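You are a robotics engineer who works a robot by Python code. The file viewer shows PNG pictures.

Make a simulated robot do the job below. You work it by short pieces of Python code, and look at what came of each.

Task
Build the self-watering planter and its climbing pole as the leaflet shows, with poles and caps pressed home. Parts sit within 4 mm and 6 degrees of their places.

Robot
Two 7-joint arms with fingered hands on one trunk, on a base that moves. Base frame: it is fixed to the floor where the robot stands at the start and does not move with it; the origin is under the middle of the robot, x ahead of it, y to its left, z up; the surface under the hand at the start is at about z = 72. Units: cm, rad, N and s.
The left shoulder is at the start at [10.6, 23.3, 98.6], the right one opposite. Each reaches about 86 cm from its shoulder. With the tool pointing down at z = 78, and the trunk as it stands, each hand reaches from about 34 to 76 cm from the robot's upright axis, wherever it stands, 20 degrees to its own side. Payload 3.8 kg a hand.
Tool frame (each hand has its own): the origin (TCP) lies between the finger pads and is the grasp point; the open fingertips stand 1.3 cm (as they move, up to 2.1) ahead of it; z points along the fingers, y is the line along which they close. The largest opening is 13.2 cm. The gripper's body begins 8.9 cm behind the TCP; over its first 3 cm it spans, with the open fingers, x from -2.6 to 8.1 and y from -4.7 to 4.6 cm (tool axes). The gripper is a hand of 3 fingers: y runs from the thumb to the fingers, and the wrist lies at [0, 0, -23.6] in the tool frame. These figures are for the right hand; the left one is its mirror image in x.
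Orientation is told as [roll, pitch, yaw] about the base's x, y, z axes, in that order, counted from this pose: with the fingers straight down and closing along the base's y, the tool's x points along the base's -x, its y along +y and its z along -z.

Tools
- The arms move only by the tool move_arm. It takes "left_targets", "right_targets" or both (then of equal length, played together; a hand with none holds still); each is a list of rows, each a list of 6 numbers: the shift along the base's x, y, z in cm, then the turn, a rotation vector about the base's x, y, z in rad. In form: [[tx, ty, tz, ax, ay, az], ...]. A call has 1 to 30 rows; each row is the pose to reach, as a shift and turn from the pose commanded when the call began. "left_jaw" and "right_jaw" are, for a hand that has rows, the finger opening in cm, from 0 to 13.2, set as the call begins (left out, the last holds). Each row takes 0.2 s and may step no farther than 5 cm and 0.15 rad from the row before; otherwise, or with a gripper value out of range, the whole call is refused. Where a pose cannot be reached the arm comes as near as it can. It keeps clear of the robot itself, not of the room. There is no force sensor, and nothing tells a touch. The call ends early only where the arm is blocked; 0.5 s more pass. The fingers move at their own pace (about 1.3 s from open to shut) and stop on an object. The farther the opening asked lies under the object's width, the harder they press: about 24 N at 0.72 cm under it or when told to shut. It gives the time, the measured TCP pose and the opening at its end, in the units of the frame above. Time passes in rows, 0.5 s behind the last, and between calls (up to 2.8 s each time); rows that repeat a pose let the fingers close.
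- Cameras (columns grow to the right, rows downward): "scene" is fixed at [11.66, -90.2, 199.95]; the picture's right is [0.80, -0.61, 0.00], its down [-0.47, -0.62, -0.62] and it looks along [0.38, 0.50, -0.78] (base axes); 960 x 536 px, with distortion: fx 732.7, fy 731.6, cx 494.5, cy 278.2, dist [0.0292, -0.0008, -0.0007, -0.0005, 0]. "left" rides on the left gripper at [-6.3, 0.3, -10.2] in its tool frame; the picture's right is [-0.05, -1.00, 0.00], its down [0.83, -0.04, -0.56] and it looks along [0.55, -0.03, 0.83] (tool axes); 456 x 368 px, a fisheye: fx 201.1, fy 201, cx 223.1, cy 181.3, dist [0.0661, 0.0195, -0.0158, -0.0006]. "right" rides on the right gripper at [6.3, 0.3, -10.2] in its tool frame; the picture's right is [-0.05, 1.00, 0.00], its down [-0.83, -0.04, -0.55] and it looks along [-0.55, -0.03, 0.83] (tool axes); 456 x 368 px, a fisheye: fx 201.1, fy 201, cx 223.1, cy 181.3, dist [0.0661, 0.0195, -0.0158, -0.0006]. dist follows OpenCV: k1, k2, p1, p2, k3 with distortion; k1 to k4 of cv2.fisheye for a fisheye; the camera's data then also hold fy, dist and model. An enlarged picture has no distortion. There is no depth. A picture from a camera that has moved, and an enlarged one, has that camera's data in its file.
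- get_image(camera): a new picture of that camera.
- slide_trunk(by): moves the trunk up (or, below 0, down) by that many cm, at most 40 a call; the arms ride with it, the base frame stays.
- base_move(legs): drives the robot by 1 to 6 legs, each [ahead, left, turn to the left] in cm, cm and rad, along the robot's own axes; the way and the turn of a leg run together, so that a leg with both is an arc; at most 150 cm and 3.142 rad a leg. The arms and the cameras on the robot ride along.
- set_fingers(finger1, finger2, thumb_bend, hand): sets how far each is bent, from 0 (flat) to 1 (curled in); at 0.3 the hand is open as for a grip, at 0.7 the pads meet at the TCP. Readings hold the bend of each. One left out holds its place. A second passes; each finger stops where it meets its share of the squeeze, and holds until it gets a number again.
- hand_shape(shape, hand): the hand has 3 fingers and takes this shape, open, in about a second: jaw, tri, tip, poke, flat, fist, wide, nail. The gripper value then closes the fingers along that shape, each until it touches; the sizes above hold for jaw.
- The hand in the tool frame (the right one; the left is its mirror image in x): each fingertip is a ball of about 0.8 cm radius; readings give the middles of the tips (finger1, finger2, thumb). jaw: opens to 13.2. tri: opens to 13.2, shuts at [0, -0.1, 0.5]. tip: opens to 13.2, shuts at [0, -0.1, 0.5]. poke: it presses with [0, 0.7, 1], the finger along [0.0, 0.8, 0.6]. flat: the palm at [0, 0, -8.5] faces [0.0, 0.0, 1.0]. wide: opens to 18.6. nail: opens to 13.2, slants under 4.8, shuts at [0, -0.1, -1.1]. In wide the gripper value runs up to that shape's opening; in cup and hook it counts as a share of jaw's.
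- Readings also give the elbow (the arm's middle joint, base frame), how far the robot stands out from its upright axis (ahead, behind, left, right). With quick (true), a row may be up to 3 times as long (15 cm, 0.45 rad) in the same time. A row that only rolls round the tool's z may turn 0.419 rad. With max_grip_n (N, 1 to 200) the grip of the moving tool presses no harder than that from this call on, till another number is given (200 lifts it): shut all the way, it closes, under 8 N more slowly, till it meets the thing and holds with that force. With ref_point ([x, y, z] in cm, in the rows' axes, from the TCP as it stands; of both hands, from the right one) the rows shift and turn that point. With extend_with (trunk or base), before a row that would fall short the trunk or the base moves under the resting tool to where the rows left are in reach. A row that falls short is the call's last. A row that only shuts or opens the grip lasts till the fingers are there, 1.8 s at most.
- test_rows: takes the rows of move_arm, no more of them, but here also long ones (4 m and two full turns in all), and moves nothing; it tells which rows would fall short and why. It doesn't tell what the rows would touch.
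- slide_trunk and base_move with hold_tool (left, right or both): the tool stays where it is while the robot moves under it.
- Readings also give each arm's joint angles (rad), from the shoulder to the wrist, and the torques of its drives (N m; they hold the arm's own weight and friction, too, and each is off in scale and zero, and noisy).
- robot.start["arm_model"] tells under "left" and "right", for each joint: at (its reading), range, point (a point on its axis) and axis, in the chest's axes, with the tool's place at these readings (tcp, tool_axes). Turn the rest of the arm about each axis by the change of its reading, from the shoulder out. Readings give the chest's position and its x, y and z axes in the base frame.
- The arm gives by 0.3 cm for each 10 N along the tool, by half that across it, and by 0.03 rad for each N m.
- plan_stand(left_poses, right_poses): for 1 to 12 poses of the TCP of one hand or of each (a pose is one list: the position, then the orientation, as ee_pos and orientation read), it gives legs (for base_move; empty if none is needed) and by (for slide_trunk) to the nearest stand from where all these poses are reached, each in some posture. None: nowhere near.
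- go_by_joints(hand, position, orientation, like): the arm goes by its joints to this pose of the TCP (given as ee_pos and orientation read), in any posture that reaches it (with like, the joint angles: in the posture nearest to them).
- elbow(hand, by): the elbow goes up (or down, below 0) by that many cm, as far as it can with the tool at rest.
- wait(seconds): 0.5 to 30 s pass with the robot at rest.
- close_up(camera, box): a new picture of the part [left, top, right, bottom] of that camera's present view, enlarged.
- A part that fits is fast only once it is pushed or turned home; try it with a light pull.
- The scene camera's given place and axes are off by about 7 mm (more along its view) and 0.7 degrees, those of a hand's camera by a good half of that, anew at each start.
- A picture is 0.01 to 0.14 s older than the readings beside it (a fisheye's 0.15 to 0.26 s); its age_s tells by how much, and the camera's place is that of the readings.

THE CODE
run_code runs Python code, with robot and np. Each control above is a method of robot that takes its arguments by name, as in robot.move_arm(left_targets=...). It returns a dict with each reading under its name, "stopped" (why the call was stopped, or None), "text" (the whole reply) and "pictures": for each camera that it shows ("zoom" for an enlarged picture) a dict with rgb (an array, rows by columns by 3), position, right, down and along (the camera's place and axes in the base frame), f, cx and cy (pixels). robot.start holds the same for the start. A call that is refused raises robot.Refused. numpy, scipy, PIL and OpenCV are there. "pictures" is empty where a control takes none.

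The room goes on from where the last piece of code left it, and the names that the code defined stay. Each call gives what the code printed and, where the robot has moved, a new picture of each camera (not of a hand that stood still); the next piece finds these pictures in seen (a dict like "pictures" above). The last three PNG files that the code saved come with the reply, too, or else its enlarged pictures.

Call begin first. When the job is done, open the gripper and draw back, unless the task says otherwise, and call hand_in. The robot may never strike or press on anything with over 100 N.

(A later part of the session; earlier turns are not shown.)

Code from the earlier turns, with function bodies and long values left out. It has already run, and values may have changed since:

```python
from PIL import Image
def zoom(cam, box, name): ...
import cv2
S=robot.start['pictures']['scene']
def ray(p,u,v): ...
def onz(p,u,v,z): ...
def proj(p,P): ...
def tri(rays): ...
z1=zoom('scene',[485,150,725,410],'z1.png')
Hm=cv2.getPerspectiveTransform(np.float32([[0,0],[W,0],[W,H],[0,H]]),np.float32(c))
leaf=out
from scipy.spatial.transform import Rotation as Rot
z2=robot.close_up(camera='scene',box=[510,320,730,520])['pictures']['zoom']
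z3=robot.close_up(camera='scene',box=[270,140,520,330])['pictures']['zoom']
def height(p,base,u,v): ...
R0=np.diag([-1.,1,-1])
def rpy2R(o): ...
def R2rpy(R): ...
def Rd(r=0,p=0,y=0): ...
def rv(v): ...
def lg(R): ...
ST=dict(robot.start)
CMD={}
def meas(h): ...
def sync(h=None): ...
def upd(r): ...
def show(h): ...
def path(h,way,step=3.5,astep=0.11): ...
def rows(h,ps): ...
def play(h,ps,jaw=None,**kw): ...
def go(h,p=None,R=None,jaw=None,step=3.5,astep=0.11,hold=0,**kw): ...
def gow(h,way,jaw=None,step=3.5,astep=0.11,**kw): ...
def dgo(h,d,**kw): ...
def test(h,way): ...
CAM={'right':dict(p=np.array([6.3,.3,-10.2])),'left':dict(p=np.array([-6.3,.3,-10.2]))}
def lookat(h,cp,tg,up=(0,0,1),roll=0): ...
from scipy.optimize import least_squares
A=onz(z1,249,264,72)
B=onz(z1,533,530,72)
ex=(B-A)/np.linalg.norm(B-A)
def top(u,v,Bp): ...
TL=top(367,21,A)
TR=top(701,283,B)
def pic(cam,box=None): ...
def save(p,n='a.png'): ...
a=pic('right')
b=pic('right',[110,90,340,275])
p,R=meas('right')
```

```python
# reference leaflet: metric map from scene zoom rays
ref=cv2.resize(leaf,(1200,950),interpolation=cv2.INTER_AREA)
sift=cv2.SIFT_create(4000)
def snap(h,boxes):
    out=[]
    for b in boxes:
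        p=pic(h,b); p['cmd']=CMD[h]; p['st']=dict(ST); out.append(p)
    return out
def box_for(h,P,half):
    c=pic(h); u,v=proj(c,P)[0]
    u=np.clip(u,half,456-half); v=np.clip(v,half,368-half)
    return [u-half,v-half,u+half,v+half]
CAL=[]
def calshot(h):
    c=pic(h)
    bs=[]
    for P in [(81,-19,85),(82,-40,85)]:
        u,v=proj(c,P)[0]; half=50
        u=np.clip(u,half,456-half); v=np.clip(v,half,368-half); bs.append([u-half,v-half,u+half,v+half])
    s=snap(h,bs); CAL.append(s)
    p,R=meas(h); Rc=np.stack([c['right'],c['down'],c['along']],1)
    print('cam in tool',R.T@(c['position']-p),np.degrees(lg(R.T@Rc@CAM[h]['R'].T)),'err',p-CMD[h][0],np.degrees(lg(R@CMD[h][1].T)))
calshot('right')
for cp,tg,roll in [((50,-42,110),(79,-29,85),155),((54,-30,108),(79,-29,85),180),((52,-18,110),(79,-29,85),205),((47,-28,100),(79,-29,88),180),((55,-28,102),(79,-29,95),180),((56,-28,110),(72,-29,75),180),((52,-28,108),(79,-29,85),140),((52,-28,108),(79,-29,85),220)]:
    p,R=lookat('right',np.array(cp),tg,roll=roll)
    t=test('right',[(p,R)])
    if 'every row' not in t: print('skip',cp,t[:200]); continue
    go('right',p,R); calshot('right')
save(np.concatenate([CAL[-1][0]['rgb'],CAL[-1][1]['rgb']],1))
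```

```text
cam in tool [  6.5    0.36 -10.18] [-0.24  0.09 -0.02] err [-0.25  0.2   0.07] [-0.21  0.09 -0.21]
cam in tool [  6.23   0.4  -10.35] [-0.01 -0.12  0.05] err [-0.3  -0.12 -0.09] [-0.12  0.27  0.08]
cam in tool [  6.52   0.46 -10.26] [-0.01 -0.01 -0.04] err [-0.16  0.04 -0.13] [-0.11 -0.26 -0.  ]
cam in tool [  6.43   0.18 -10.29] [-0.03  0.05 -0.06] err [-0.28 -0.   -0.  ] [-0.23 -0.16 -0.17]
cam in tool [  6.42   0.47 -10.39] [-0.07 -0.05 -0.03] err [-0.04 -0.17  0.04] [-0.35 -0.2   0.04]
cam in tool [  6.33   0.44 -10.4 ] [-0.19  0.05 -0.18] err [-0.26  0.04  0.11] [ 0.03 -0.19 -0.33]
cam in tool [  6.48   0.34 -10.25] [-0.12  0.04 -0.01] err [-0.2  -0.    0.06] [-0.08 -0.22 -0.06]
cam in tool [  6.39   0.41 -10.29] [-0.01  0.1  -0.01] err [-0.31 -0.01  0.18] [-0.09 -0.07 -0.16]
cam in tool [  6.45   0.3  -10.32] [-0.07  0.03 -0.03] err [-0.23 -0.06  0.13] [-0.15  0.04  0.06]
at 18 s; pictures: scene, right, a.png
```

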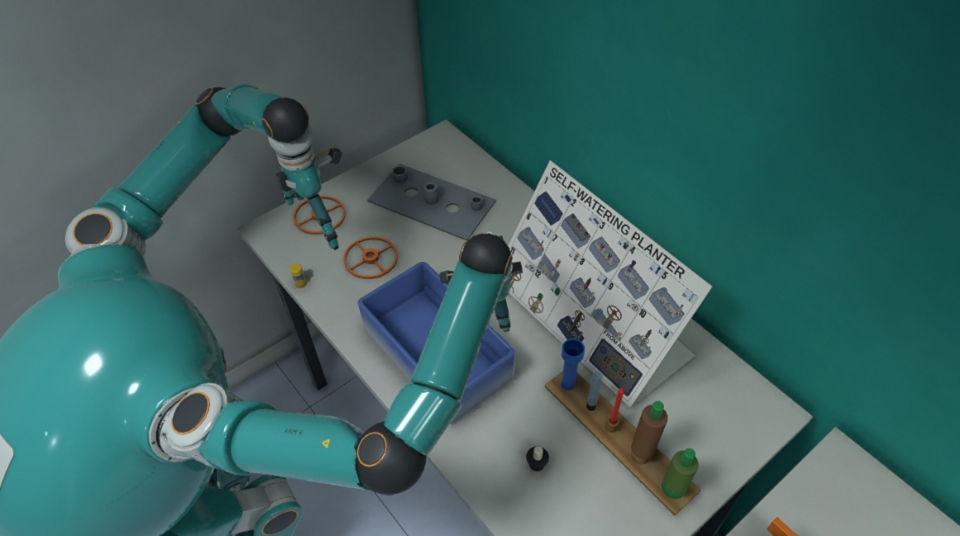

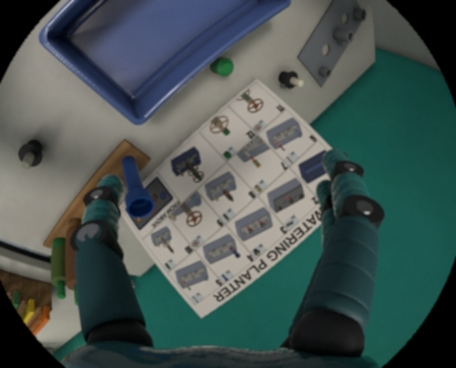

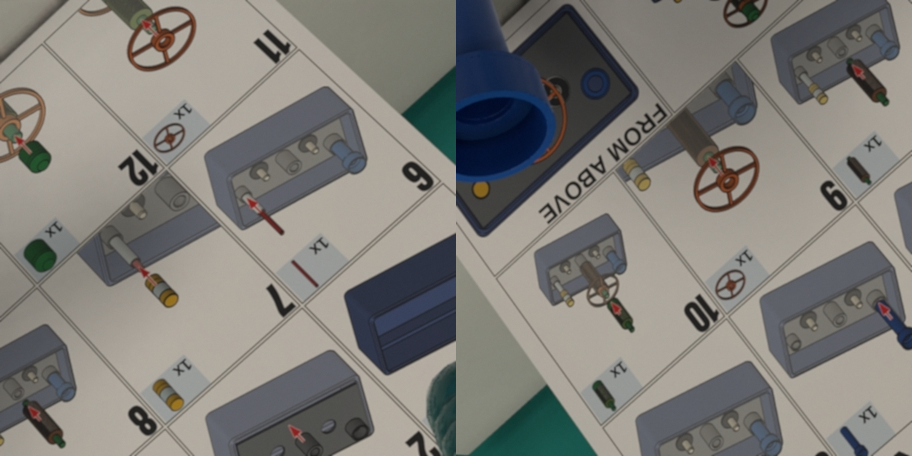

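```python
def Rc_of(p): 
    M=np.stack([p['right'],p['down'],p['along']],1); U,_,V=np.linalg.svd(M); return U@V
refg=cv2.cvtColor(ref,cv2.COLOR_RGB2GRAY).astype(np.float32)
def refray(uv):  # ref px -> scene-cam frame direction
    uv=np.atleast_2d(uv).astype(float); U=(uv+0.5)*2-0.5
    q=np.c_[U,np.ones(len(U))]@Hm.T; q=q[:,:2]/q[:,2:]
    return np.c_[(q[:,0]-z1['cx'])/z1['f'],(q[:,1]-z1['cy'])/z1['f'],np.ones(len(q))]
RS0=Rc_of(S); PS0=np.array(S['position'])
n0=np.cross(B-A,TL-A); n0/=np.linalg.norm(n0)
def plane_pts(d,RS,PS,n,c):
    w=d@RS.T; return PS+w*((c-PS@n)/(w@n))[:,None]
kr,dr=sift.detectAndCompute(cv2.equalizeHist(refg.astype(np.uint8)),None)
gp=cv2.goodFeaturesToTrack(refg,500,0.05,22,blockSize=9)[:,0].round().astype(int)
gp=gp[(gp[:,0]>30)&(gp[:,0]<1170)&(gp[:,1]>30)&(gp[:,1]<920)]
gp=gp[~((gp[:,1]>810)&(gp[:,0]>620))]
def match(p):
    cs=np.float32([[0,0],[1200,0],[1200,950],[0,950]])
    P=plane_pts(refray(cs),RS0,PS0,n0,n0@A)
    H0=cv2.getPerspectiveTransform(cs,np.float32(proj(p,P)))
    g=cv2.cvtColor(p['rgb'],cv2.COLOR_RGB2GRAY).astype(np.float32)
    rb=cv2.GaussianBlur(refg,(0,0),1.2)
    for it,sr in enumerate([60,6]):
        w=cv2.warpPerspective(g,H0,(1200,950),flags=cv2.INTER_CUBIC|cv2.WARP_INVERSE_MAP,borderValue=0)
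        m=cv2.warpPerspective(np.ones_like(g),H0,(1200,950),flags=cv2.INTER_LINEAR|cv2.WARP_INVERSE_MAP,borderValue=0)
        a=[];b=[];k=24
        for x,y in gp:
            if m[y,x]<1: continue
            x0,y0=max(0,x-k-sr),max(0,y-k-sr)
            T=rb[y-k:y+k+1,x-k:x+k+1]; I=w[y0:y+k+sr+1,x0:x+k+sr+1]
            r=cv2.matchTemplate(I,T,cv2.TM_CCOEFF_NORMED); j,i=np.unravel_index(r.argmax(),r.shape)
            if r[j,i]<(0.75 if it==0 else 0.9) or i in(0,r.shape[1]-1) or j in (0,r.shape[0]-1): continue
            dx=0.5*(r[j,i-1]-r[j,i+1])/(r[j,i-1]-2*r[j,i]+r[j,i+1]); dy=0.5*(r[j-1,i]-r[j+1,i])/(r[j-1,i]-2*r[j,i]+r[j+1,i])
            a.append((x,y)); b.append((x0+k+i+dx,y0+k+j+dy))
        if len(a)<8: return None
        a=np.float32(a); b=cv2.perspectiveTransform(np.float32(b)[None],H0)[0]
        H0,inl=cv2.findHomography(a,b,cv2.RANSAC,1.5 if it==0 else 0.7)
    inl=inl[:,0]>0
    return refray(a[inl]),np.c_[(b[inl,0]-p['cx'])/p['f'],(b[inl,1]-p['cy'])/p['f'],np.ones(inl.sum())]
for s in CAL:
    for p in s:
        p['m']=match(p); print(None if p['m'] is None else len(p['m'][0]),end=' ')
print(CAL[0][0]['along'],CAL[0][1]['along'],CAL[0][0]['cx'],CAL[0][0]['cy'])
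def fit(mode):
    def res(x):
        RS=rv(x[0:3])@RS0; PS=PS0+x[3:6]; n=rv([0,x[6],x[7]])@n0; c=n@np.array([81,-29,85.])+x[8]
        out=[x[0:3]/0.012*0.0005,x[3:6]/0.8*0.0005]
        for s in CAL:
            for p in s:
                if p['m'] is None: continue
                if mode=='cam': Rc=Rc_of(p); pc=p['position']
                else:
                    t,R=p['tool'] if mode=='tool' else p['cmd']; c0=s[0]
                    Rc=R@CAM['right']['R']@Rc_of(s[0]).T@Rc_of(p); pc=t+R@CAM['right']['p']
                    if mode!='cam' and np.linalg.norm(s[0]['along']-CALA(s))>1e-3: pass
                pc=pc+Rc@x[12:15]; Rc=Rc@rv(x[9:12])
                Q=(plane_pts(p['m'][0],RS,PS,n,c)-pc)@Rc
                out.append((Q[:,:2]/Q[:,2:]-p['m'][1][:,:2]).ravel())
        return np.concatenate(out)
    r=least_squares(res,np.zeros(15)); print(mode,np.sqrt(np.mean(r.fun**2))*1000,'mrad',np.degrees(r.x[:3]),r.x[3:6],r.x[6:9],np.degrees(r.x[9:12]),r.x[12:15]); return r
CALA=lambda s:s[0]['along']
for m in ['cam','tool','cmd']: fit(m)
```

```text
99 121 113 102 75 95 83 126 77 24 None None 65 97 78 None 81 104 [ 0.75 -0.03 -0.66] [ 0.75 -0.03 -0.66] 17.6 196.3
cam 6.3405514395017795 mrad [-1.38 -3.59 -0.39] [-7.23  3.46 -2.83] [-0.05 -0.02 -0.31] [-1.37 -1.5  -0.49] [ 1.15 -1.96 -0.08]
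tool 7.365126595503235 mrad [-1.38 -3.58 -0.56] [-8.08  2.63 -1.49] [-0.04 -0.02 -0.86] [-1.23 -1.49 -0.38] [ 1.12 -1.96 -0.28]
cmd 6.724427097836677 mrad [-1.29 -3.21 -0.07] [-7.62  1.13  0.6 ] [-0.04 -0.01 -1.32] [-0.86 -1.15 -0.66] [ 1.06 -1.74 -0.76]
at 18 s; pictures: none, as the robot has not moved
```

```python
for i,s in enumerate(CAL):
    for p in s:
        if p['m'] is None: continue
        P=plane_pts(p['m'][0],RS0,PS0,n0,n0@A)
        Rc0=Rc_of(p)
        def res(x):
            Q=(P-p['position']-x[3:])@(Rc0@rv(x[:3])); return (Q[:,:2]/Q[:,2:]-p['m'][1][:,:2]).ravel()
        r=least_squares(res,np.zeros(6))
        print(i,len(P),'r0',np.round(res(np.zeros(6)).reshape(-1,2).mean(0)*1000,1),'rms %.2f'%(np.sqrt(np.mean(r.fun**2))*1000),np.degrees(r.x[:3]),r.x[3:],p['f'],p['cx'],p['cy'],p['along'])
```

```text
0 99 r0 [  3.5 -41.3] rms 0.19 [ 1.14 -0.55  0.08] [-0.95  0.53 -0.39] 843.9 17.6 196.3 [ 0.75 -0.03 -0.66]
0 121 r0 [  0.4 -41. ] rms 0.18 [1.31 0.04 0.08] [-0.88  0.1  -0.29] 833.7 456.3 173.1 [ 0.75 -0.03 -0.66]
1 113 r0 [ -1.1 -16.1] rms 0.14 [ 0.61 -1.9   3.28] [-1.5   0.93 -0.81] 850.5 111.3 84.9 [ 0.71  0.32 -0.62]
1 102 r0 [ 16.9 -41. ] rms 0.22 [ 0.88 -1.66  3.37] [-1.22  0.97 -0.69] 820.2 456.3 359.0 [ 0.71  0.32 -0.62]
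2 75 r0 [  7.8 -43.1] rms 0.16 [ 0.52 -0.05 -0.74] [-1.13  0.14 -0.5 ] 829.1 -12.2 177.9 [ 0.74  0.03 -0.67]
2 95 r0 [  3.8 -36.1] rms 0.19 [ 0.74  0.56 -0.74] [-0.98 -0.21 -0.44] 811.3 500.8 178.2 [ 0.74  0.03 -0.67]
3 83 r0 [ -0.4 -40.2] rms 0.20 [ 0.95 -0.43 -0.18] [-0.32  0.74 -0.35] 824.6 13.2 359.0 [ 0.7  -0.29 -0.65]
3 126 r0 [ -1.5 -35.2] rms 0.15 [ 0.97 -0.09 -0.1 ] [-0.55  0.61 -0.36] 843.0 354.2 62.3 [ 0.7  -0.29 -0.65]
4 77 r0 [  8.4 -44. ] rms 0.26 [ 0.7  -0.6   1.12] [-1.    0.53 -1.03] 825.5 -16.1 285.0 [ 0.94 -0.03 -0.35]
4 24 r0 [  2.9 -51.1] rms 0.24 [0.6  1.12 1.28] [-1.21 -0.61 -1.04] 825.5 476.7 271.3 [ 0.94 -0.03 -0.35]
6 65 r0 [  9.1 -45.5] rms 0.15 [ 0.74 -0.41  0.09] [-1.06  0.68 -0.32] 734.9 -33.2 -68.8 [ 0.42 -0.03 -0.91]
6 97 r0 [ 11.  -45.6] rms 0.20 [ 0.95  0.1  -0.1 ] [-0.93  0.33 -0.28] 712.8 473.0 -98.9 [ 0.42 -0.03 -0.91]
7 78 r0 [ 17.8 -53.1] rms 0.21 [3.03 0.74 4.29] [-0.69  0.23 -0.59] 827.3 57.1 44.7 [ 0.76 -0.03 -0.65]
8 81 r0 [-12.7 -43.1] rms 0.22 [ 0.32 -0.82 -0.55] [-0.74  0.96 -0.59] 827.3 21.7 363.9 [ 0.76 -0.03 -0.65]
8 104 r0 [ -8.9 -38.6] rms 0.20 [ 0.94 -0.53 -0.56] [-0.63  0.58 -0.44] 821.9 390.0 22.6 [ 0.76 -0.03 -0.65]
at 18 s; pictures: none, as the robot has not moved
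```

```python
def wait(s=0.6): return upd(robot.wait(seconds=s))
CAL_old=CAL; CAL=[]
for cp,tg,roll in [((52,-28,108),(79,-29,85),220),((52,-18,110),(79,-29,85),205),((47,-28,100),(79,-29,88),180),((53,-28,104),(79,-29,92),180),((56,-28,110),(72,-29,75),180),((52,-28,108),(79,-29,85),140),((50,-42,110),(79,-29,85),155),((54,-30,108),(79,-29,85),180)]:
    p,R=lookat('right',np.array(cp),tg,roll=roll)
    go('right',p,R); wait(0.8); calshot('right')
for s in CAL:
    for p in s:
        p['m']=match(p); print(None if p['m'] is None else len(p['m'][0]),end=' ')
for m in ['cam','tool','cmd']: fit(m)
```

```text
cam in tool [  6.47   0.3  -10.32] [-0.06 -0.08 -0.06] err [-0.23 -0.08  0.12] [-0.09  0.14  0.06]
cam in tool [  6.5    0.1  -10.28] [-0.02 -0.04  0.01] err [-0.09  0.09  0.08] [-0.08  0.02 -0.12]
cam in tool [  6.45   0.47 -10.38] [-0.06 -0.02  0.04] err [-0.2  -0.12  0.13] [0.2  0.05 0.1 ]
cam in tool [  6.37   0.31 -10.25] [-0.08  0.05  0.06] err [-0.43  0.06  0.06] [-0.2  -0.04  0.02]
cam in tool [  6.54   0.49 -10.26] [-0.01 -0.09  0.16] err [-0.1  -0.03 -0.05] [-0.08  0.07  0.05]
cam in tool [  6.33   0.34 -10.32] [-0.04  0.01 -0.07] err [-0.22 -0.    0.01] [ 0.   -0.21 -0.04]
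cam in tool [  6.28   0.41 -10.28] [0.04 0.04 0.06] err [-0.07 -0.06  0.02] [ 0.11 -0.16  0.1 ]
cam in tool [  6.38   0.46 -10.31] [-0.05 -0.09  0.03] err [-0.32 -0.04 -0.05] [-0.24 -0.04 -0.03]
81 105 83 126 78 100 67 96 64 93 86 95 110 102 72 94 cam 1.4918984143907412 mrad [ 0.2  -0.3  -0.09] [ 0.79  0.75 -1.86] [-0.   -0.01 -0.5 ] [ 0.09 -0.15  0.27] [ 0.29 -0.83  0.1 ]
tool 1.2428487490313085 mrad [-0.01 -0.34 -0.33] [ 0.34  1.1  -1.22] [-0.   -0.01 -0.69] [ 0.15 -0.54  0.29] [ 0.54 -0.75 -0.03]
cmd 2.028094490851788 mrad [-0.01 -0.52 -0.36] [ 0.13  1.14 -1.52] [-0.01 -0.01 -0.88] [-0.18 -0.6   0.26] [ 0.54 -1.   -0.04]
at 35 s; pictures: scene, right, 101_zoom.png, 105_zoom.png, 106_zoom.png
```

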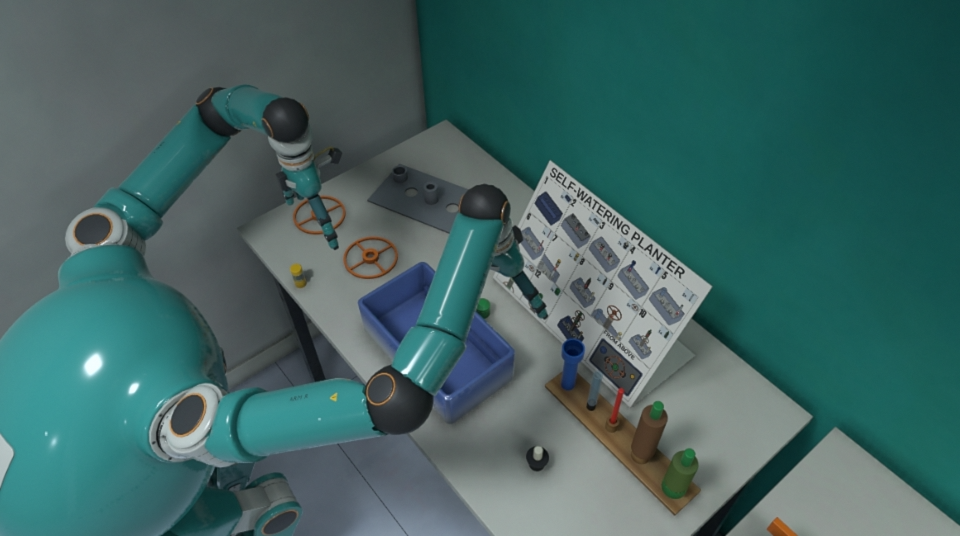

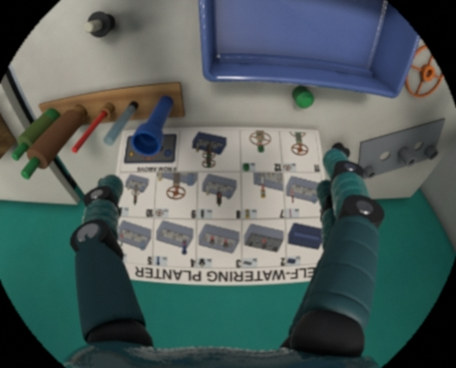

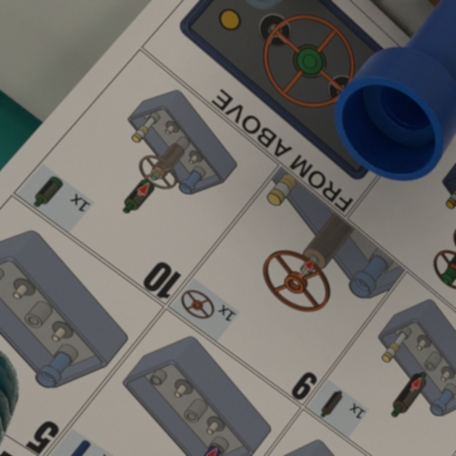

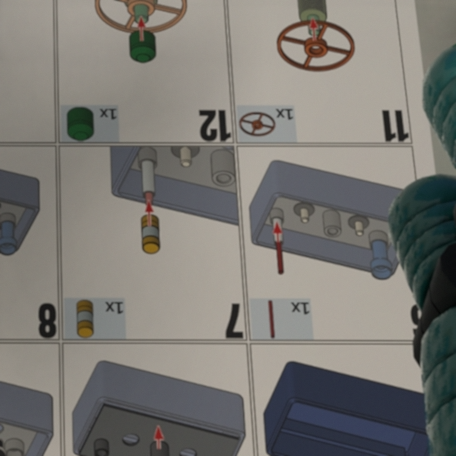

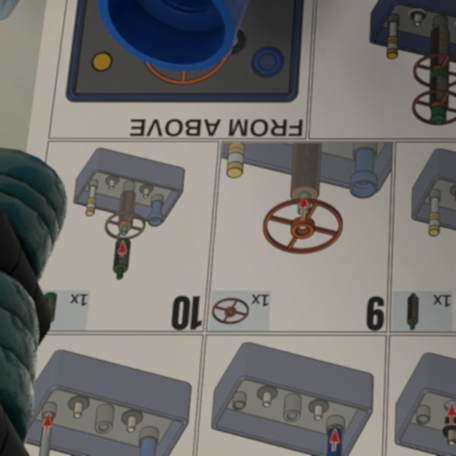

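```python
# nominal mount = mean of given
pp=[];rr=[]
for s in CAL+CAL_old:
    t,R=s[0]['tool']; pp.append(R.T@(s[0]['position']-t)); rr.append(lg(CAM['right']['R'].T@R.T@Rc_of(s[0])))
print(np.mean(pp,0),np.std(pp,0),np.degrees(np.mean(rr,0)),np.degrees(np.std(rr,0)))
CAM['right']['p']=np.mean(pp,0); CAM['right']['R']=CAM['right']['R']@rv(np.mean(rr,0))
def fused(p):
    h=p['cam']; t,R=p['tool']
    R1=R@CAM[h]['R']; p1=t+R@CAM[h]['p']; R2=Rc_of(p); p2=p['position']
    return (p1+p2)/2, rv(lg(R2@R1.T)/2)@R1
def fit2():
    N=len(CAL)
    def res(x):
        RS=rv(x[0:3])@RS0; PS=PS0+x[3:6]; n=rv([0,x[6],x[7]])@n0; c=n@np.array([81,-29,85.])+x[8]
        out=[x[0:3]/0.008,x[3:6]/0.6,x[9:12]/0.005,x[12:15]/0.3]
        for i,s in enumerate(CAL):
            e=x[15+6*i:21+6*i]; out+= [e[:3]/0.001,e[3:]/0.05]
            for p in s:
                if p['m'] is None: continue
                pc,Rc=fused(p)
                pc=pc+Rc@x[12:15]+e[3:]; Rc=Rc@rv(x[9:12]+e[:3])
                Q=(plane_pts(p['m'][0],RS,PS,n,c)-pc)@Rc
                out.append((Q[:,:2]/Q[:,2:]-p['m'][1][:,:2]).ravel()/0.0006)
        return np.concatenate(out)
    r=least_squares(res,np.zeros(15+6*N),x_scale='jac'); sd=np.sqrt(np.diag(np.linalg.inv(r.jac.T@r.jac)))
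    print(np.sqrt(np.mean(r.fun**2)),np.degrees(r.x[:3]),r.x[3:6],r.x[6:9],np.degrees(r.x[9:12]),r.x[12:15])
    print(np.degrees(sd[:3]),sd[3:6],sd[6:9],np.degrees(sd[9:12]),sd[12:15])
    E=r.x[15:].reshape(-1,6); print(np.degrees(E[:,:3].std(0)),E[:,3:].std(0))
    x=r.x;RS=rv(x[0:3])@RS0; PS=PS0+x[3:6]; n=rv([0,x[6],x[7]])@n0; c=n@np.array([81,-29,85.])+x[8]
    C=plane_pts(refray([[0,0],[1200,0],[1200,950],[0,950]]),RS,PS,n,c); print(C,np.linalg.norm(C-np.roll(C,1,0),axis=1))
    return r
r2=fit2()
go('right',jaw=2.0,hold=6); wait()
f=pic('right',[160,110,290,240]); print(ST['right_fingertips'],ST['right_finger_gap'])
def draw(p,curves,col=(255,255,0),scale=2,im=None):
    if im is None: im=cv2.resize(p['rgb'],None,fx=scale,fy=scale,interpolation=cv2.INTER_CUBIC)
    for C in curves:
        uv=(proj(p,C)+0.5)*scale-0.5
        if len(uv)==1: cv2.drawMarker(im,tuple(int(v) for v in uv[0].round()),col,cv2.MARKER_CROSS,9,1)
        else: cv2.polylines(im,[(uv*16).round().astype(np.int32)],False,col,1,cv2.LINE_AA,4)
    return im
def circ(c,r,n=(0,0,1),N=60,a0=0,a1=360):
    n=np.array(n,float);n/=np.linalg.norm(n); e=np.array([1.,0,0]) if abs(n[0])<0.9 else np.array([0,1.,0]); e-=n*(e@n); e/=np.linalg.norm(e); g=np.cross(n,e)
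    a=np.radians(np.linspace(a0,a1,N)); return np.array(c,float)+r*(np.outer(np.cos(a),e)+np.outer(np.sin(a),g))
t,R=meas('right'); tips=[t+R@np.array(q) for q in ST['right_fingertips']]
save(draw(f,[circ(q,0.8,q-f['position']) for q in tips]))
```

```text
[  6.42   0.37 -10.3 ] [0.08 0.1  0.06] [0.   0.05 0.03] [0.07 0.08 0.05]
0.23738318357026933 [ 0.05 -0.22 -0.02] [ 0.49  0.22 -0.43] [-0.   -0.01 -0.8 ] [ 0.31 -0.21  0.11] [ 0.28 -0.66 -0.06]
[0.06 0.05 0.07] [0.22 0.22 0.35] [0.  0.  0.1] [0.05 0.05 0.08] [0.05 0.04 0.1 ]
[0.03 0.05 0.03] [0.02 0.02 0.04]
[[ 88.97  -8.27  98.62]
 [ 90.55 -50.34  98.52]
 [ 75.7  -50.79  72.73]
 [ 73.95  -8.93  72.52]] [30.12 42.1  29.77 41.9 ]
[[1.22, 1.78, 0.55], [-1.22, 1.8, 0.46], [-0.01, -1.83, 0.43]] 2.12
at 40 s; pictures: scene, right, a.png
```

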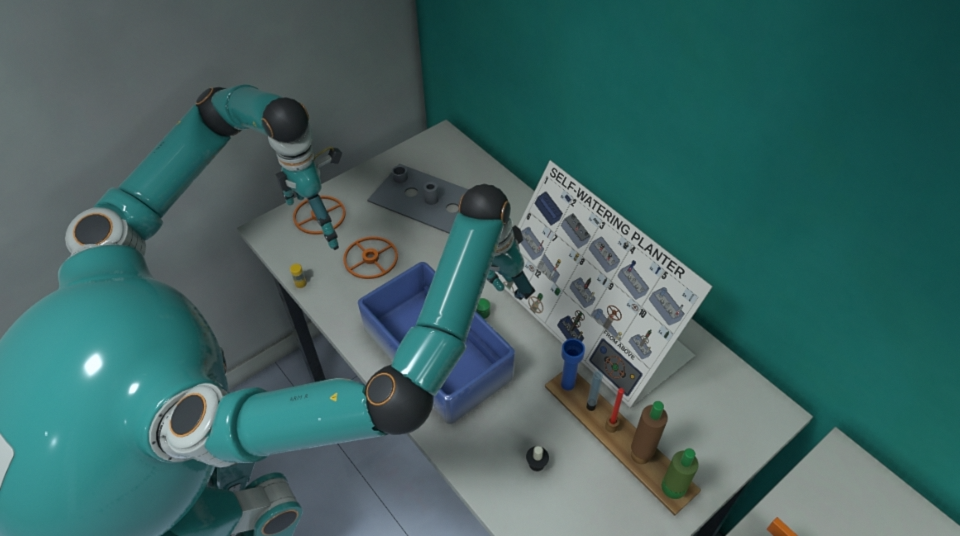

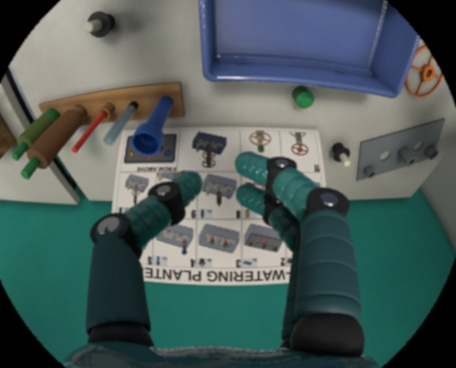

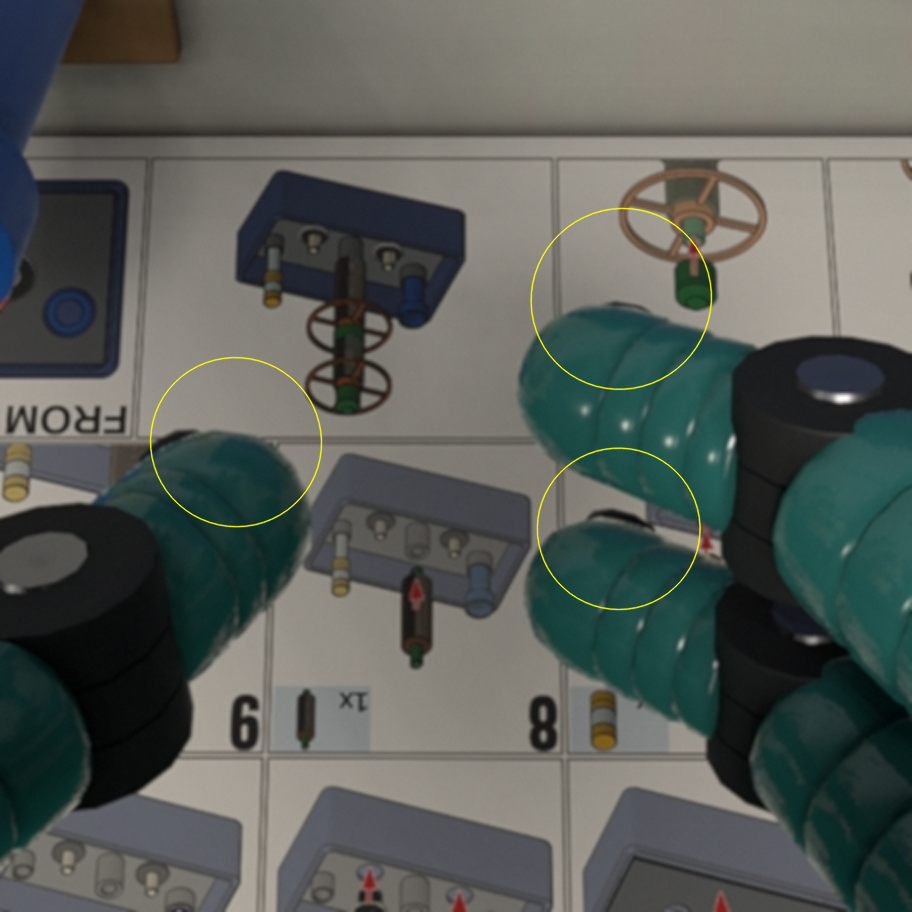

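```python
COR={'scene':(r2.x[0:3].copy(),r2.x[3:6].copy()),'right':(r2.x[9:12].copy(),r2.x[12:15].copy()),'left':(np.zeros(3),np.zeros(3))}
def cor(p):
    q=dict(p); h=p['cam']; w,t=COR[h]
    if h=='scene': Rc=rv(w)@RS0; pc=PS0+t
    else:
        pc,Rc=fused(p); pc=pc+Rc@t; Rc=Rc@rv(w)
    q['position']=pc; q['right'],q['down'],q['along']=Rc.T; q['raw']=p
    if h!='scene':
        pf,Rf=fused(p); R=Rf@CAM[h]['R'].T; q['tool']=(pf-R@CAM[h]['p'],R)
    return q
def P_(cam,box=None): return cor(pic(cam,box))
g=cor(f); t,R=g['tool']; tips=[t+R@np.array(q) for q in ST['right_fingertips']]
save(draw(g,[circ(q,0.8,q-g['position']) for q in tips],scale=1))
for cp,tg,roll in [((52,-10,108),(79,-24,85),180),((52,-10,108),(79,-24,85),230),((52,-10,108),(79,-24,85),130),((55,-10,115),(79,-24,85),0),((55,-10,115),(79,-24,85),90),((55,-10,115),(79,-24,85),-90)]:
    p,R=lookat('left',np.array(cp),tg,roll=roll); print(roll,p,np.degrees(R2rpy(R))); print(test('left',[(p,R)])[:400])
```

```text
180 [ 60.25 -14.32 100.44] [ -1.05  19.15 149.36]
every row is in reach
left fingertips at the last pose, as now bent (base frame): [[55.8, -20.2, 99.5], [57.8, -21.4, 100.3], [64.3, -7.9, 100.3]]
230 [ 60.46 -14.06 100.53] [-38.02   3.38 110.4 ]
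every row is in reach
left fingertips at the last pose, as now bent (base frame): [[55.1, -15.1, 95.6], [55.9, -17.4, 95.7], [66.3, -11.7, 104.9]]
130 [ 60.2  -14.64 100.58] [  37.6     7.12 -170.06]
left hand would fall short: row 1 (row 1: joint 7 at its end (1 is at the shoulder); short by 2.6 cm and 0.279 rad; another posture of the arm reaches the last pose; with extend_with the robot looks for a place from which the rows are in reach)
left fingertips at the last pose, as now bent (base frame): [[59.7, -21.0, 104.6], [62.1, -20.6, 104.9], [59.9, -8.9, 95.8]]
0 [ 62.32 -14.23 106.49] [ 12.54 -76.19 -43.14]
every row is in reach
left fingertips at the last pose, as now bent (base frame): [[66.9, -8.3, 108.0], [66.5, -8.0, 105.7], [58.9, -20.9, 106.1]]
90 [ 61.85 -14.48 106.23] [  48.94  -21.75 -146.85]
every row is in reach
left fingertips at the last pose, as now bent (base frame): [[65.5, -18.4, 111.6], [67.4, -17.2, 110.7], [57.6, -11.8, 100.8]]
-90 [ 62.22 -13.73 106.18] [-47.1  -26.29  81.87]
every row is in reach
left fingertips at the last pose, as now bent (base frame): [[58.2, -9.5, 101.6], [57.9, -11.6, 100.5], [67.4, -16.8, 110.9]]
at 40 s; pictures: scene, a.png
```

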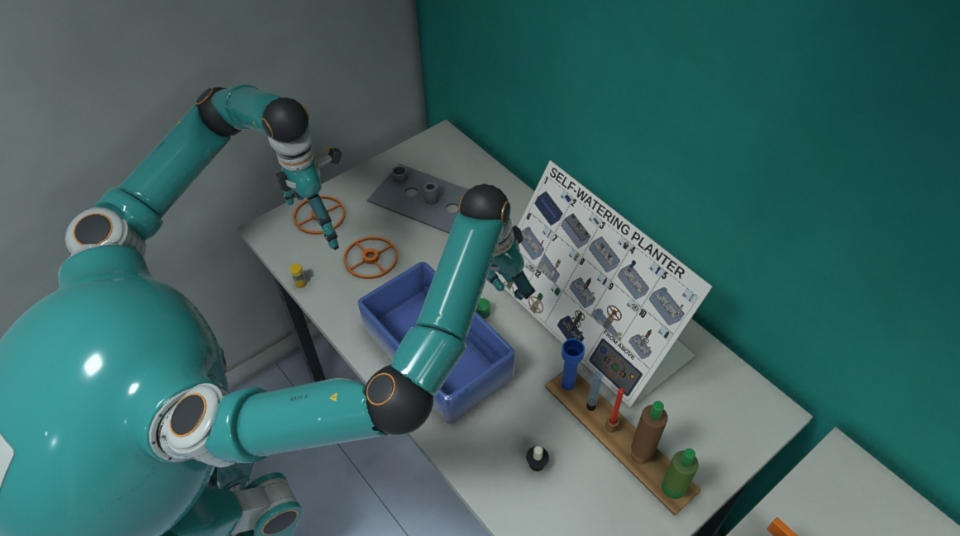

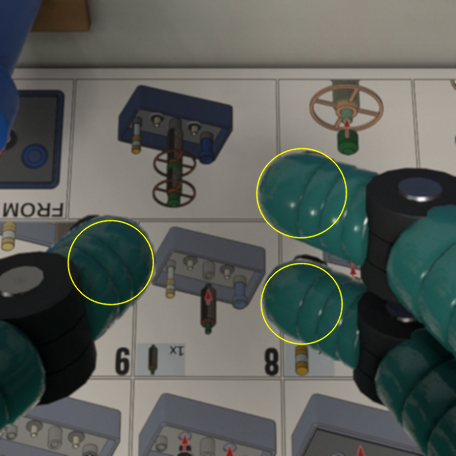

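```python
go('right',(48,-55,103),Rd(0,-12,-10),jaw=13.2)
CALR=CAL; CAL=[]
def calshot(h,pts):
    c=pic(h); bs=[]
    for P in pts:
        u,v=proj(c,P)[0]; half=50
        u=np.clip(u,half,456-half); v=np.clip(v,half,368-half); bs.append([u-half,v-half,u+half,v+half])
    CAL.append(snap(h,bs))
for cp,tg,roll in [((55,-10,115),(79,-24,85),0),((55,-14,113),(79,-24,85),-45),((55,-12,113),(79,-24,85),-90),((52,-10,108),(79,-24,85),230),((50,-16,104),(79,-24,88),215),((52,-10,108),(79,-24,85),180),((56,-20,110),(75,-24,80),200)]:
    p,R=lookat('left',np.array(cp),tg,roll=roll)
    t=test('left',[(p,R)])
    if 'every row' not in t: print('skip',cp,t[:200]); continue
    go('left',p,R); wait(0.8); calshot('left',[(81,-18,85),(82,-36,87)]); show('left')
save(np.concatenate([CAL[-1][0]['rgb'],CAL[-1][1]['rgb']],1))
```

```text
left pos [ 62.47 -14.41 106.6 ] rpy [ 13.01 -76.32 -43.6 ] err [ 0.15 -0.18  0.11] [-0.01 -0.17 -0.  ] gap 13.2 q [2.391, 0.728, -1.251, 1.792, -2.517, 1.136, -0.278]
left pos [ 62.8  -17.07 104.44] rpy [-51.74 -56.38  59.07] err [-0.03 -0.15  0.04] [0.17 0.03 0.22] gap 13.2 q [2.513, 0.272, -1.292, 1.318, -2.498, 1.677, 0.429]
left pos [ 62.64 -15.32 104.38] rpy [-48.3  -25.84  86.17] err [0.06 0.   0.06] [-0.09 -0.17  0.09] gap 13.2 q [2.588, 0.093, -1.145, 0.838, -2.337, 1.813, 0.827]
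left pos [ 60.49 -14.09 100.58] rpy [-37.93   3.09 110.52] err [ 0.03 -0.03  0.05] [0.23 0.18 0.12] gap 13.2 q [2.51, 0.143, -1.012, 0.89, -2.213, 1.892, 1.478]
left pos [ 60.08 -18.4   98.11] rpy [-33.8   18.16 131.32] err [-0.01  0.17  0.06] [ 0.29 -0.17  0.05] gap 13.2 q [2.536, -0.035, -0.99, 0.641, -2.283, 1.805, 1.88]
left pos [ 60.31 -14.45 100.54] rpy [ -0.92  19.37 149.43] err [ 0.06 -0.13  0.1 ] [-0.22 -0.12  0.02] gap 13.2 q [2.435, 0.199, -0.7, 0.78, -2.056, 1.85, 2.054]
skip (56, -20, 110) left hand would fall short: row 1 (row 1: the arm is stretched; short by 5.8 cm and 0.349 rad; no clear posture reaches the last pose from here; it does with the base 14.1 cm ahead and -14.1 to the le
at 59 s; pictures: scene, right, left, a.png
```

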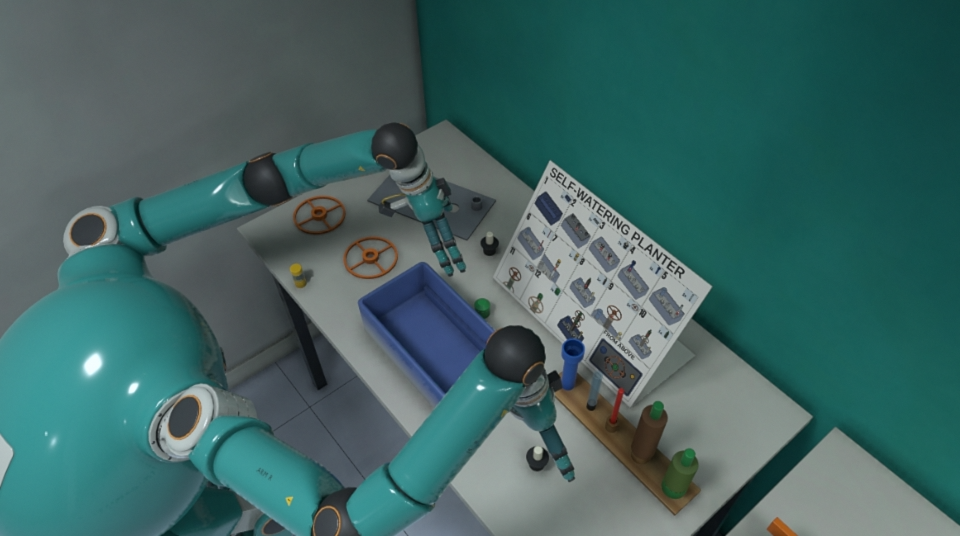

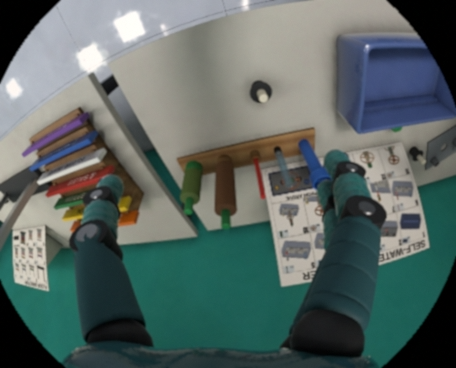

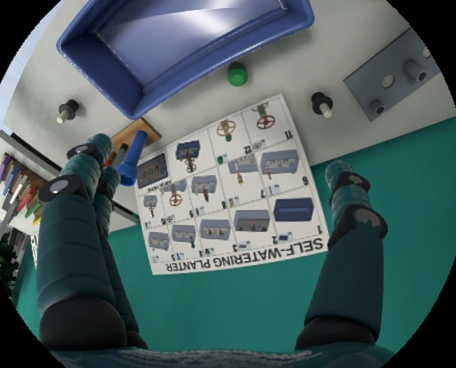

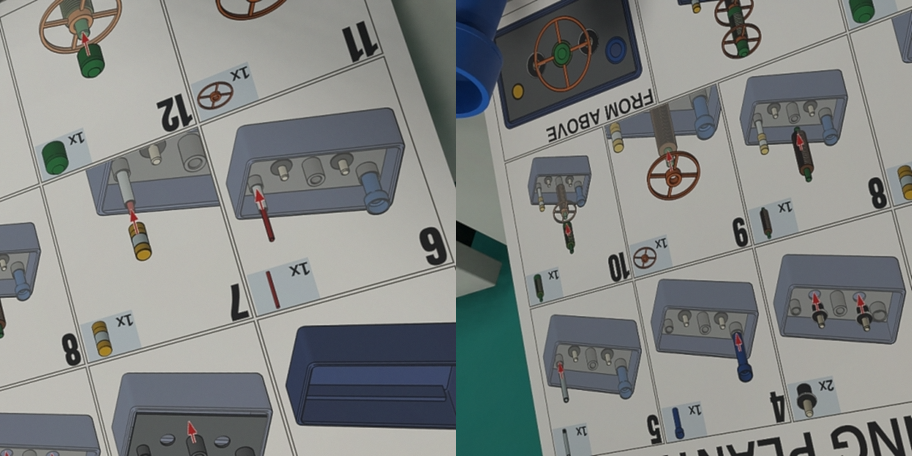

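```python
CALL=CAL
for s in CALL:
    for p in s:
        p['m']=match(p); print(None if p['m'] is None else len(p['m'][0]),end=' ')
pp=[];rr=[]
for s in CALL:
    t,R=s[0]['tool']; pp.append(R.T@(s[0]['position']-t)); rr.append(lg(CAM['left']['R'].T@R.T@Rc_of(s[0])))
print(np.mean(pp,0),np.std(pp,0),np.degrees(np.mean(rr,0)))
CAM['left']['p']=np.mean(pp,0); CAM['left']['R']=CAM['left']['R']@rv(np.mean(rr,0))
def fit3():
    ALL=CALR+CALL; N=len(ALL)
    FU=[[fused(p) for p in s] for s in ALL]
    def res(x):
        RS=rv(x[0:3])@RS0; PS=PS0+x[3:6]; n=rv([0,x[6],x[7]])@n0; c=n@np.array([81,-29,85.])+x[8]
        out=[x[0:3]/0.008,x[3:6]/0.6,x[9:12]/0.005,x[12:15]/0.4,x[15:18]/0.005,x[18:21]/0.4]
        for i,s in enumerate(ALL):
            e=x[21+6*i:27+6*i]; out+= [e[:3]/0.001,e[3:]/0.05]
            for j,p in enumerate(s):
                if p['m'] is None: continue
                pc,Rc=FU[i][j]; k=9 if p['cam']=='right' else 15
                pc=pc+Rc@x[k+3:k+6]+e[3:]; Rc=Rc@rv(x[k:k+3]+e[:3])
                Q=(plane_pts(p['m'][0],RS,PS,n,c)-pc)@Rc
                out.append((Q[:,:2]/Q[:,2:]-p['m'][1][:,:2]).ravel()/0.0005)
        return np.concatenate(out)
    r=least_squares(res,np.zeros(21+6*N),x_scale='jac'); sd=np.sqrt(np.diag(np.linalg.inv(r.jac.T@r.jac)))
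    for v in (r.x,sd): print(np.degrees(v[:3]),v[3:6],v[6:9],np.degrees(v[9:12]),v[12:15],np.degrees(v[15:18]),v[18:21])
    E=r.x[21:].reshape(-1,6); print(np.sqrt(np.mean(r.fun**2)),np.degrees(E[:,:3].std(0)),E[:,3:].std(0))
    return r
r3=fit3(); x=r3.x
COR={'scene':(x[0:3].copy(),x[3:6].copy()),'right':(x[9:12].copy(),x[12:15].copy()),'left':(x[15:18].copy(),x[18:21].copy())}
def Z(cam,P,half=50):
    c=P_(cam); u,v=proj(c,P)[0]
    W_,H_=(960,536) if cam=='scene' else (456,368)
    hw=half*960/536 if cam=='scene' else half
    u=np.clip(u,hw,W_-hw); v=np.clip(v,half,H_-half)
    return P_(cam,[u-hw,v-half,u+hw,v+half])
go('left',(55,-12,100),Rd(0,10,150)); wait(0.8)
tL=[Z('left',(53,-6,80),70),Z('left',(53,-29,80),70)]
tS=Z('scene',(53,-15,79),75)
save(tS,'a.png'); save(np.concatenate([p['rgb'] for p in tL],1),'b.png')
```

```text
86 162 85 148 77 153 79 165 67 142 72 161 [ -6.25   0.35 -10.17] [0.09 0.06 0.06] [-0.05 -0.05  0.06]
[ 0.03 -0.24 -0.08] [ 0.44  0.39 -0.57] [-0.   -0.01 -0.71] [ 0.29 -0.26  0.13] [ 0.27 -0.64 -0.08] [ 0.25  0.09 -0.02] [0.05 0.16 0.65]
[0.05 0.03 0.05] [0.18 0.19 0.29] [0.   0.   0.07] [0.03 0.03 0.06] [0.03 0.03 0.09] [0.03 0.03 0.07] [0.02 0.03 0.1 ]
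0.26425295370944485 [0.03 0.05 0.04] [0.03 0.04 0.04]
at 60 s; pictures: scene, left, a.png, b.png
```

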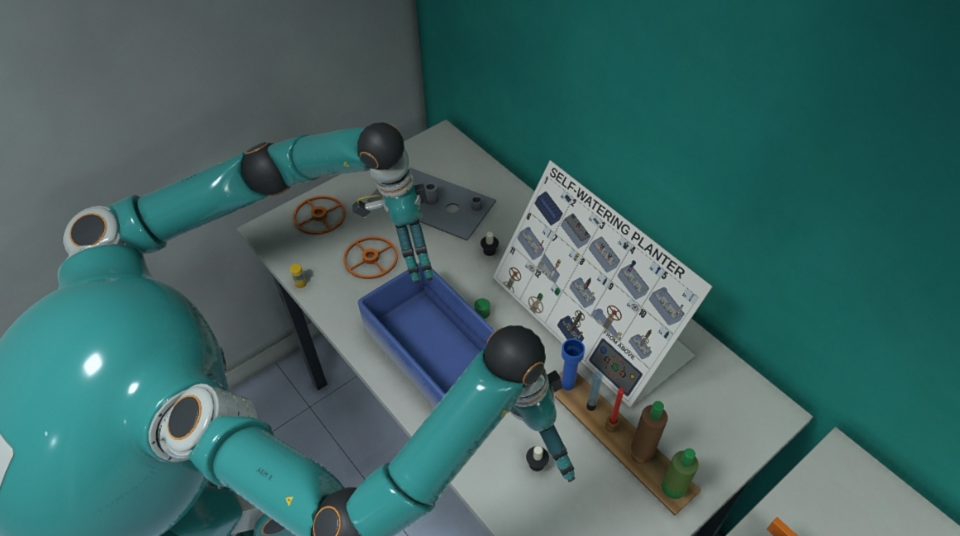

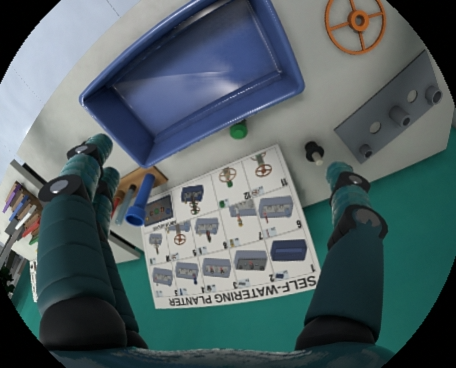

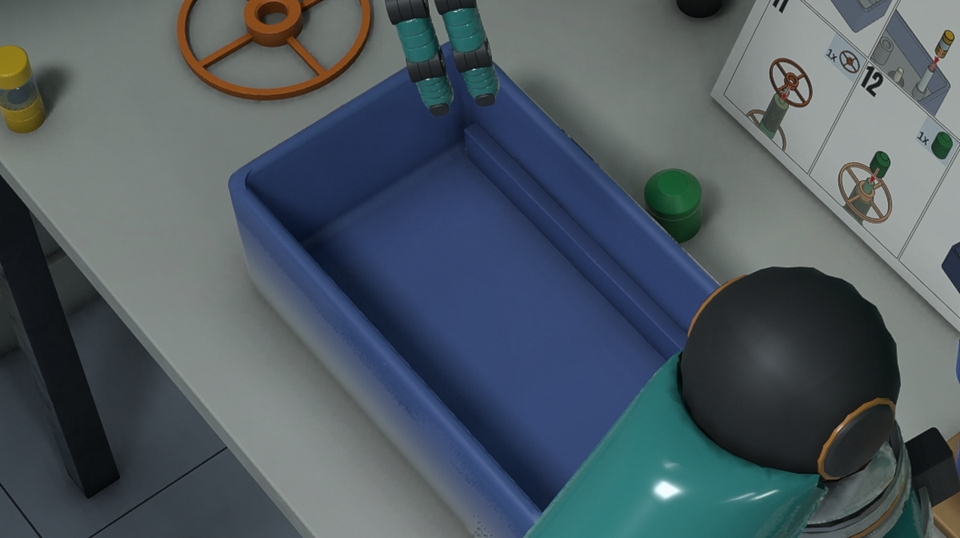

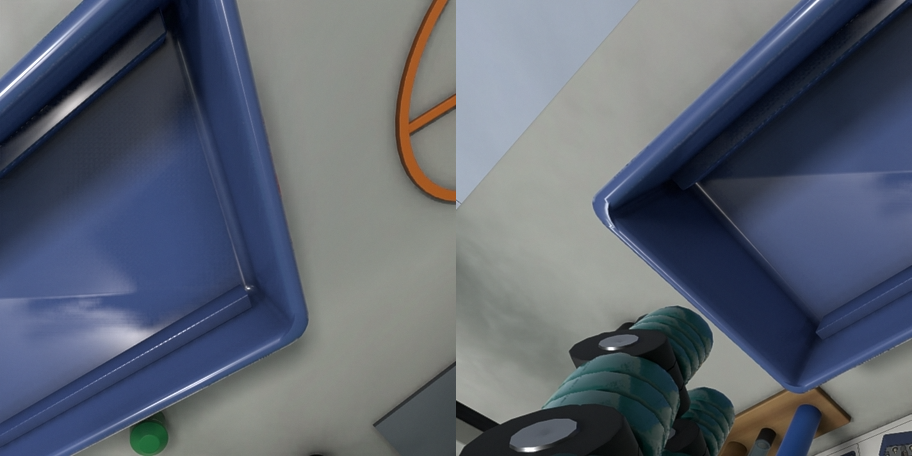

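```python
go('right',(38,-66,100),Rd(0,-15,-30))
go('left',(58,-16,103),Rd(0,-30,0)); wait(0.8)
show('left'); show('right')
tV=[Z('left',(53,-6,80),62),Z('left',(53,-29,80),62)]; tW=P_('left')
tS=Z('scene',(53,-17,78),88)
def ortho(p,z,x0,x1,y0,y1,res=25,grid=2):
    # picture: up = +x, left = +y
    xs=x1-(np.arange(int((x1-x0)*res))+.5)/res; ys=y1-(np.arange(int((y1-y0)*res))+.5)/res
    Y,X=np.meshgrid(ys,xs); im=np.zeros(X.shape+(3,),np.uint8)
    for q in (p if isinstance(p,list) else [p]):
        uv=proj(q,np.c_[X.ravel(),Y.ravel(),np.full(X.size,z)]).reshape(X.shape+(2,)).astype(np.float32)
        w=cv2.remap(q['rgb'],uv[...,0],uv[...,1],cv2.INTER_CUBIC); H_,W_=q['rgb'].shape[:2]
        ok=(uv[...,0]>0)&(uv[...,0]<W_-1)&(uv[...,1]>0)&(uv[...,1]<H_-1); im[ok]=w[ok]
    if grid:
        ov=im.copy()
        for x in np.arange(np.ceil(x0/grid)*grid,x1,grid):
            j=int(round((x1-x)*res-.5)); cv2.line(ov,(0,j),(im.shape[1],j),(255,255,255),1)
        for y in np.arange(np.ceil(y0/grid)*grid,y1,grid):
            i=int(round((y1-y)*res-.5)); cv2.line(ov,(i,0),(i,im.shape[0]),(255,255,255),1)
        im=cv2.addWeighted(im,.8,ov,.2,0)
        for x in np.arange(np.ceil(x0/grid)*grid,x1,grid): cv2.putText(im,'%g'%x,(2,int((x1-x)*res)-2),0,.4,(255,255,0),1)
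        for y in np.arange(np.ceil(y0/grid)*grid,y1,grid): cv2.putText(im,'%g'%y,(int((y1-y)*res)+2,12),0,.4,(255,255,0),1)
    return im
save(np.concatenate([ortho([tW]+tV,82.5,42,64,-36,2,24),ortho(tS,82.5,42,64,-36,2,24)],0))
for sh in ['tri','tip','nail','jaw']:
    upd(robot.hand_shape(shape=sh,hand='right'))
    for j in [4,1]:
        go('right',jaw=j); print(sh,j,ST['right_finger_gap'],ST['right_fingertips'],ST['right_bend'])
go('right',jaw=13.2)
```

```text
left pos [ 58.02 -16.09 103.05] rpy [ -0.11 -30.25   0.17] err [ 0.02 -0.09  0.05] [-0.1  -0.25  0.11] gap 13.2 q [2.663, 0.251, -1.218, 0.906, -1.751, 1.717, -0.365]
right pos [ 37.81 -66.1   99.98] rpy [ -0.23 -15.07 -30.08] err [-0.19 -0.1  -0.02] [-0.23  0.05 -0.14] gap 13.11 q [2.44, 2.164, -1.302, 1.398, 1.564, -1.922, -1.3]
tri 4 3.7 [[1.23, 2.37, 0.58], [-1.23, 2.39, 0.52], [0.05, -2.68, 0.29]] [0.61, 0.61, 0.58]
tri 1 1.06 [[1.19, 1.2, 0.55], [-1.24, 1.22, 0.49], [-0.01, -1.34, 0.44]] [0.68, 0.68, 0.67]
tip 4 3.85 [[1.15, 2.7, 0.48], [-1.14, 2.75, 0.54], [0.06, -2.78, 0.36]] [0.58, 0.58, 0.58]
tip 1 0.92 [[1.18, 1.25, 0.51], [-1.29, 1.19, 0.52], [-0.08, -1.32, 0.33]] [0.67, 0.67, 0.67]
nail 4 3.85 [[1.23, 2.63, -1.15], [-1.17, 2.61, -1.1], [-0.01, -3.02, -1.21]] [0.63, 0.63, 0.44]
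nail 1 0.91 [[1.07, 1.03, -1.16], [-1.26, 1.07, -1.22], [0.01, -1.34, -1.33]] [0.73, 0.73, 0.57]
jaw 4 3.74 [[1.24, 2.63, 0.47], [-1.14, 2.64, 0.49], [-0.07, -2.94, 0.39]] [0.59, 0.59, 0.58]
jaw 1 1.01 [[1.21, 1.22, 0.51], [-1.22, 1.25, 0.57], [-0.04, -1.31, 0.44]] [0.68, 0.68, 0.67]
at 89 s; pictures: scene, right, left, a.png
```

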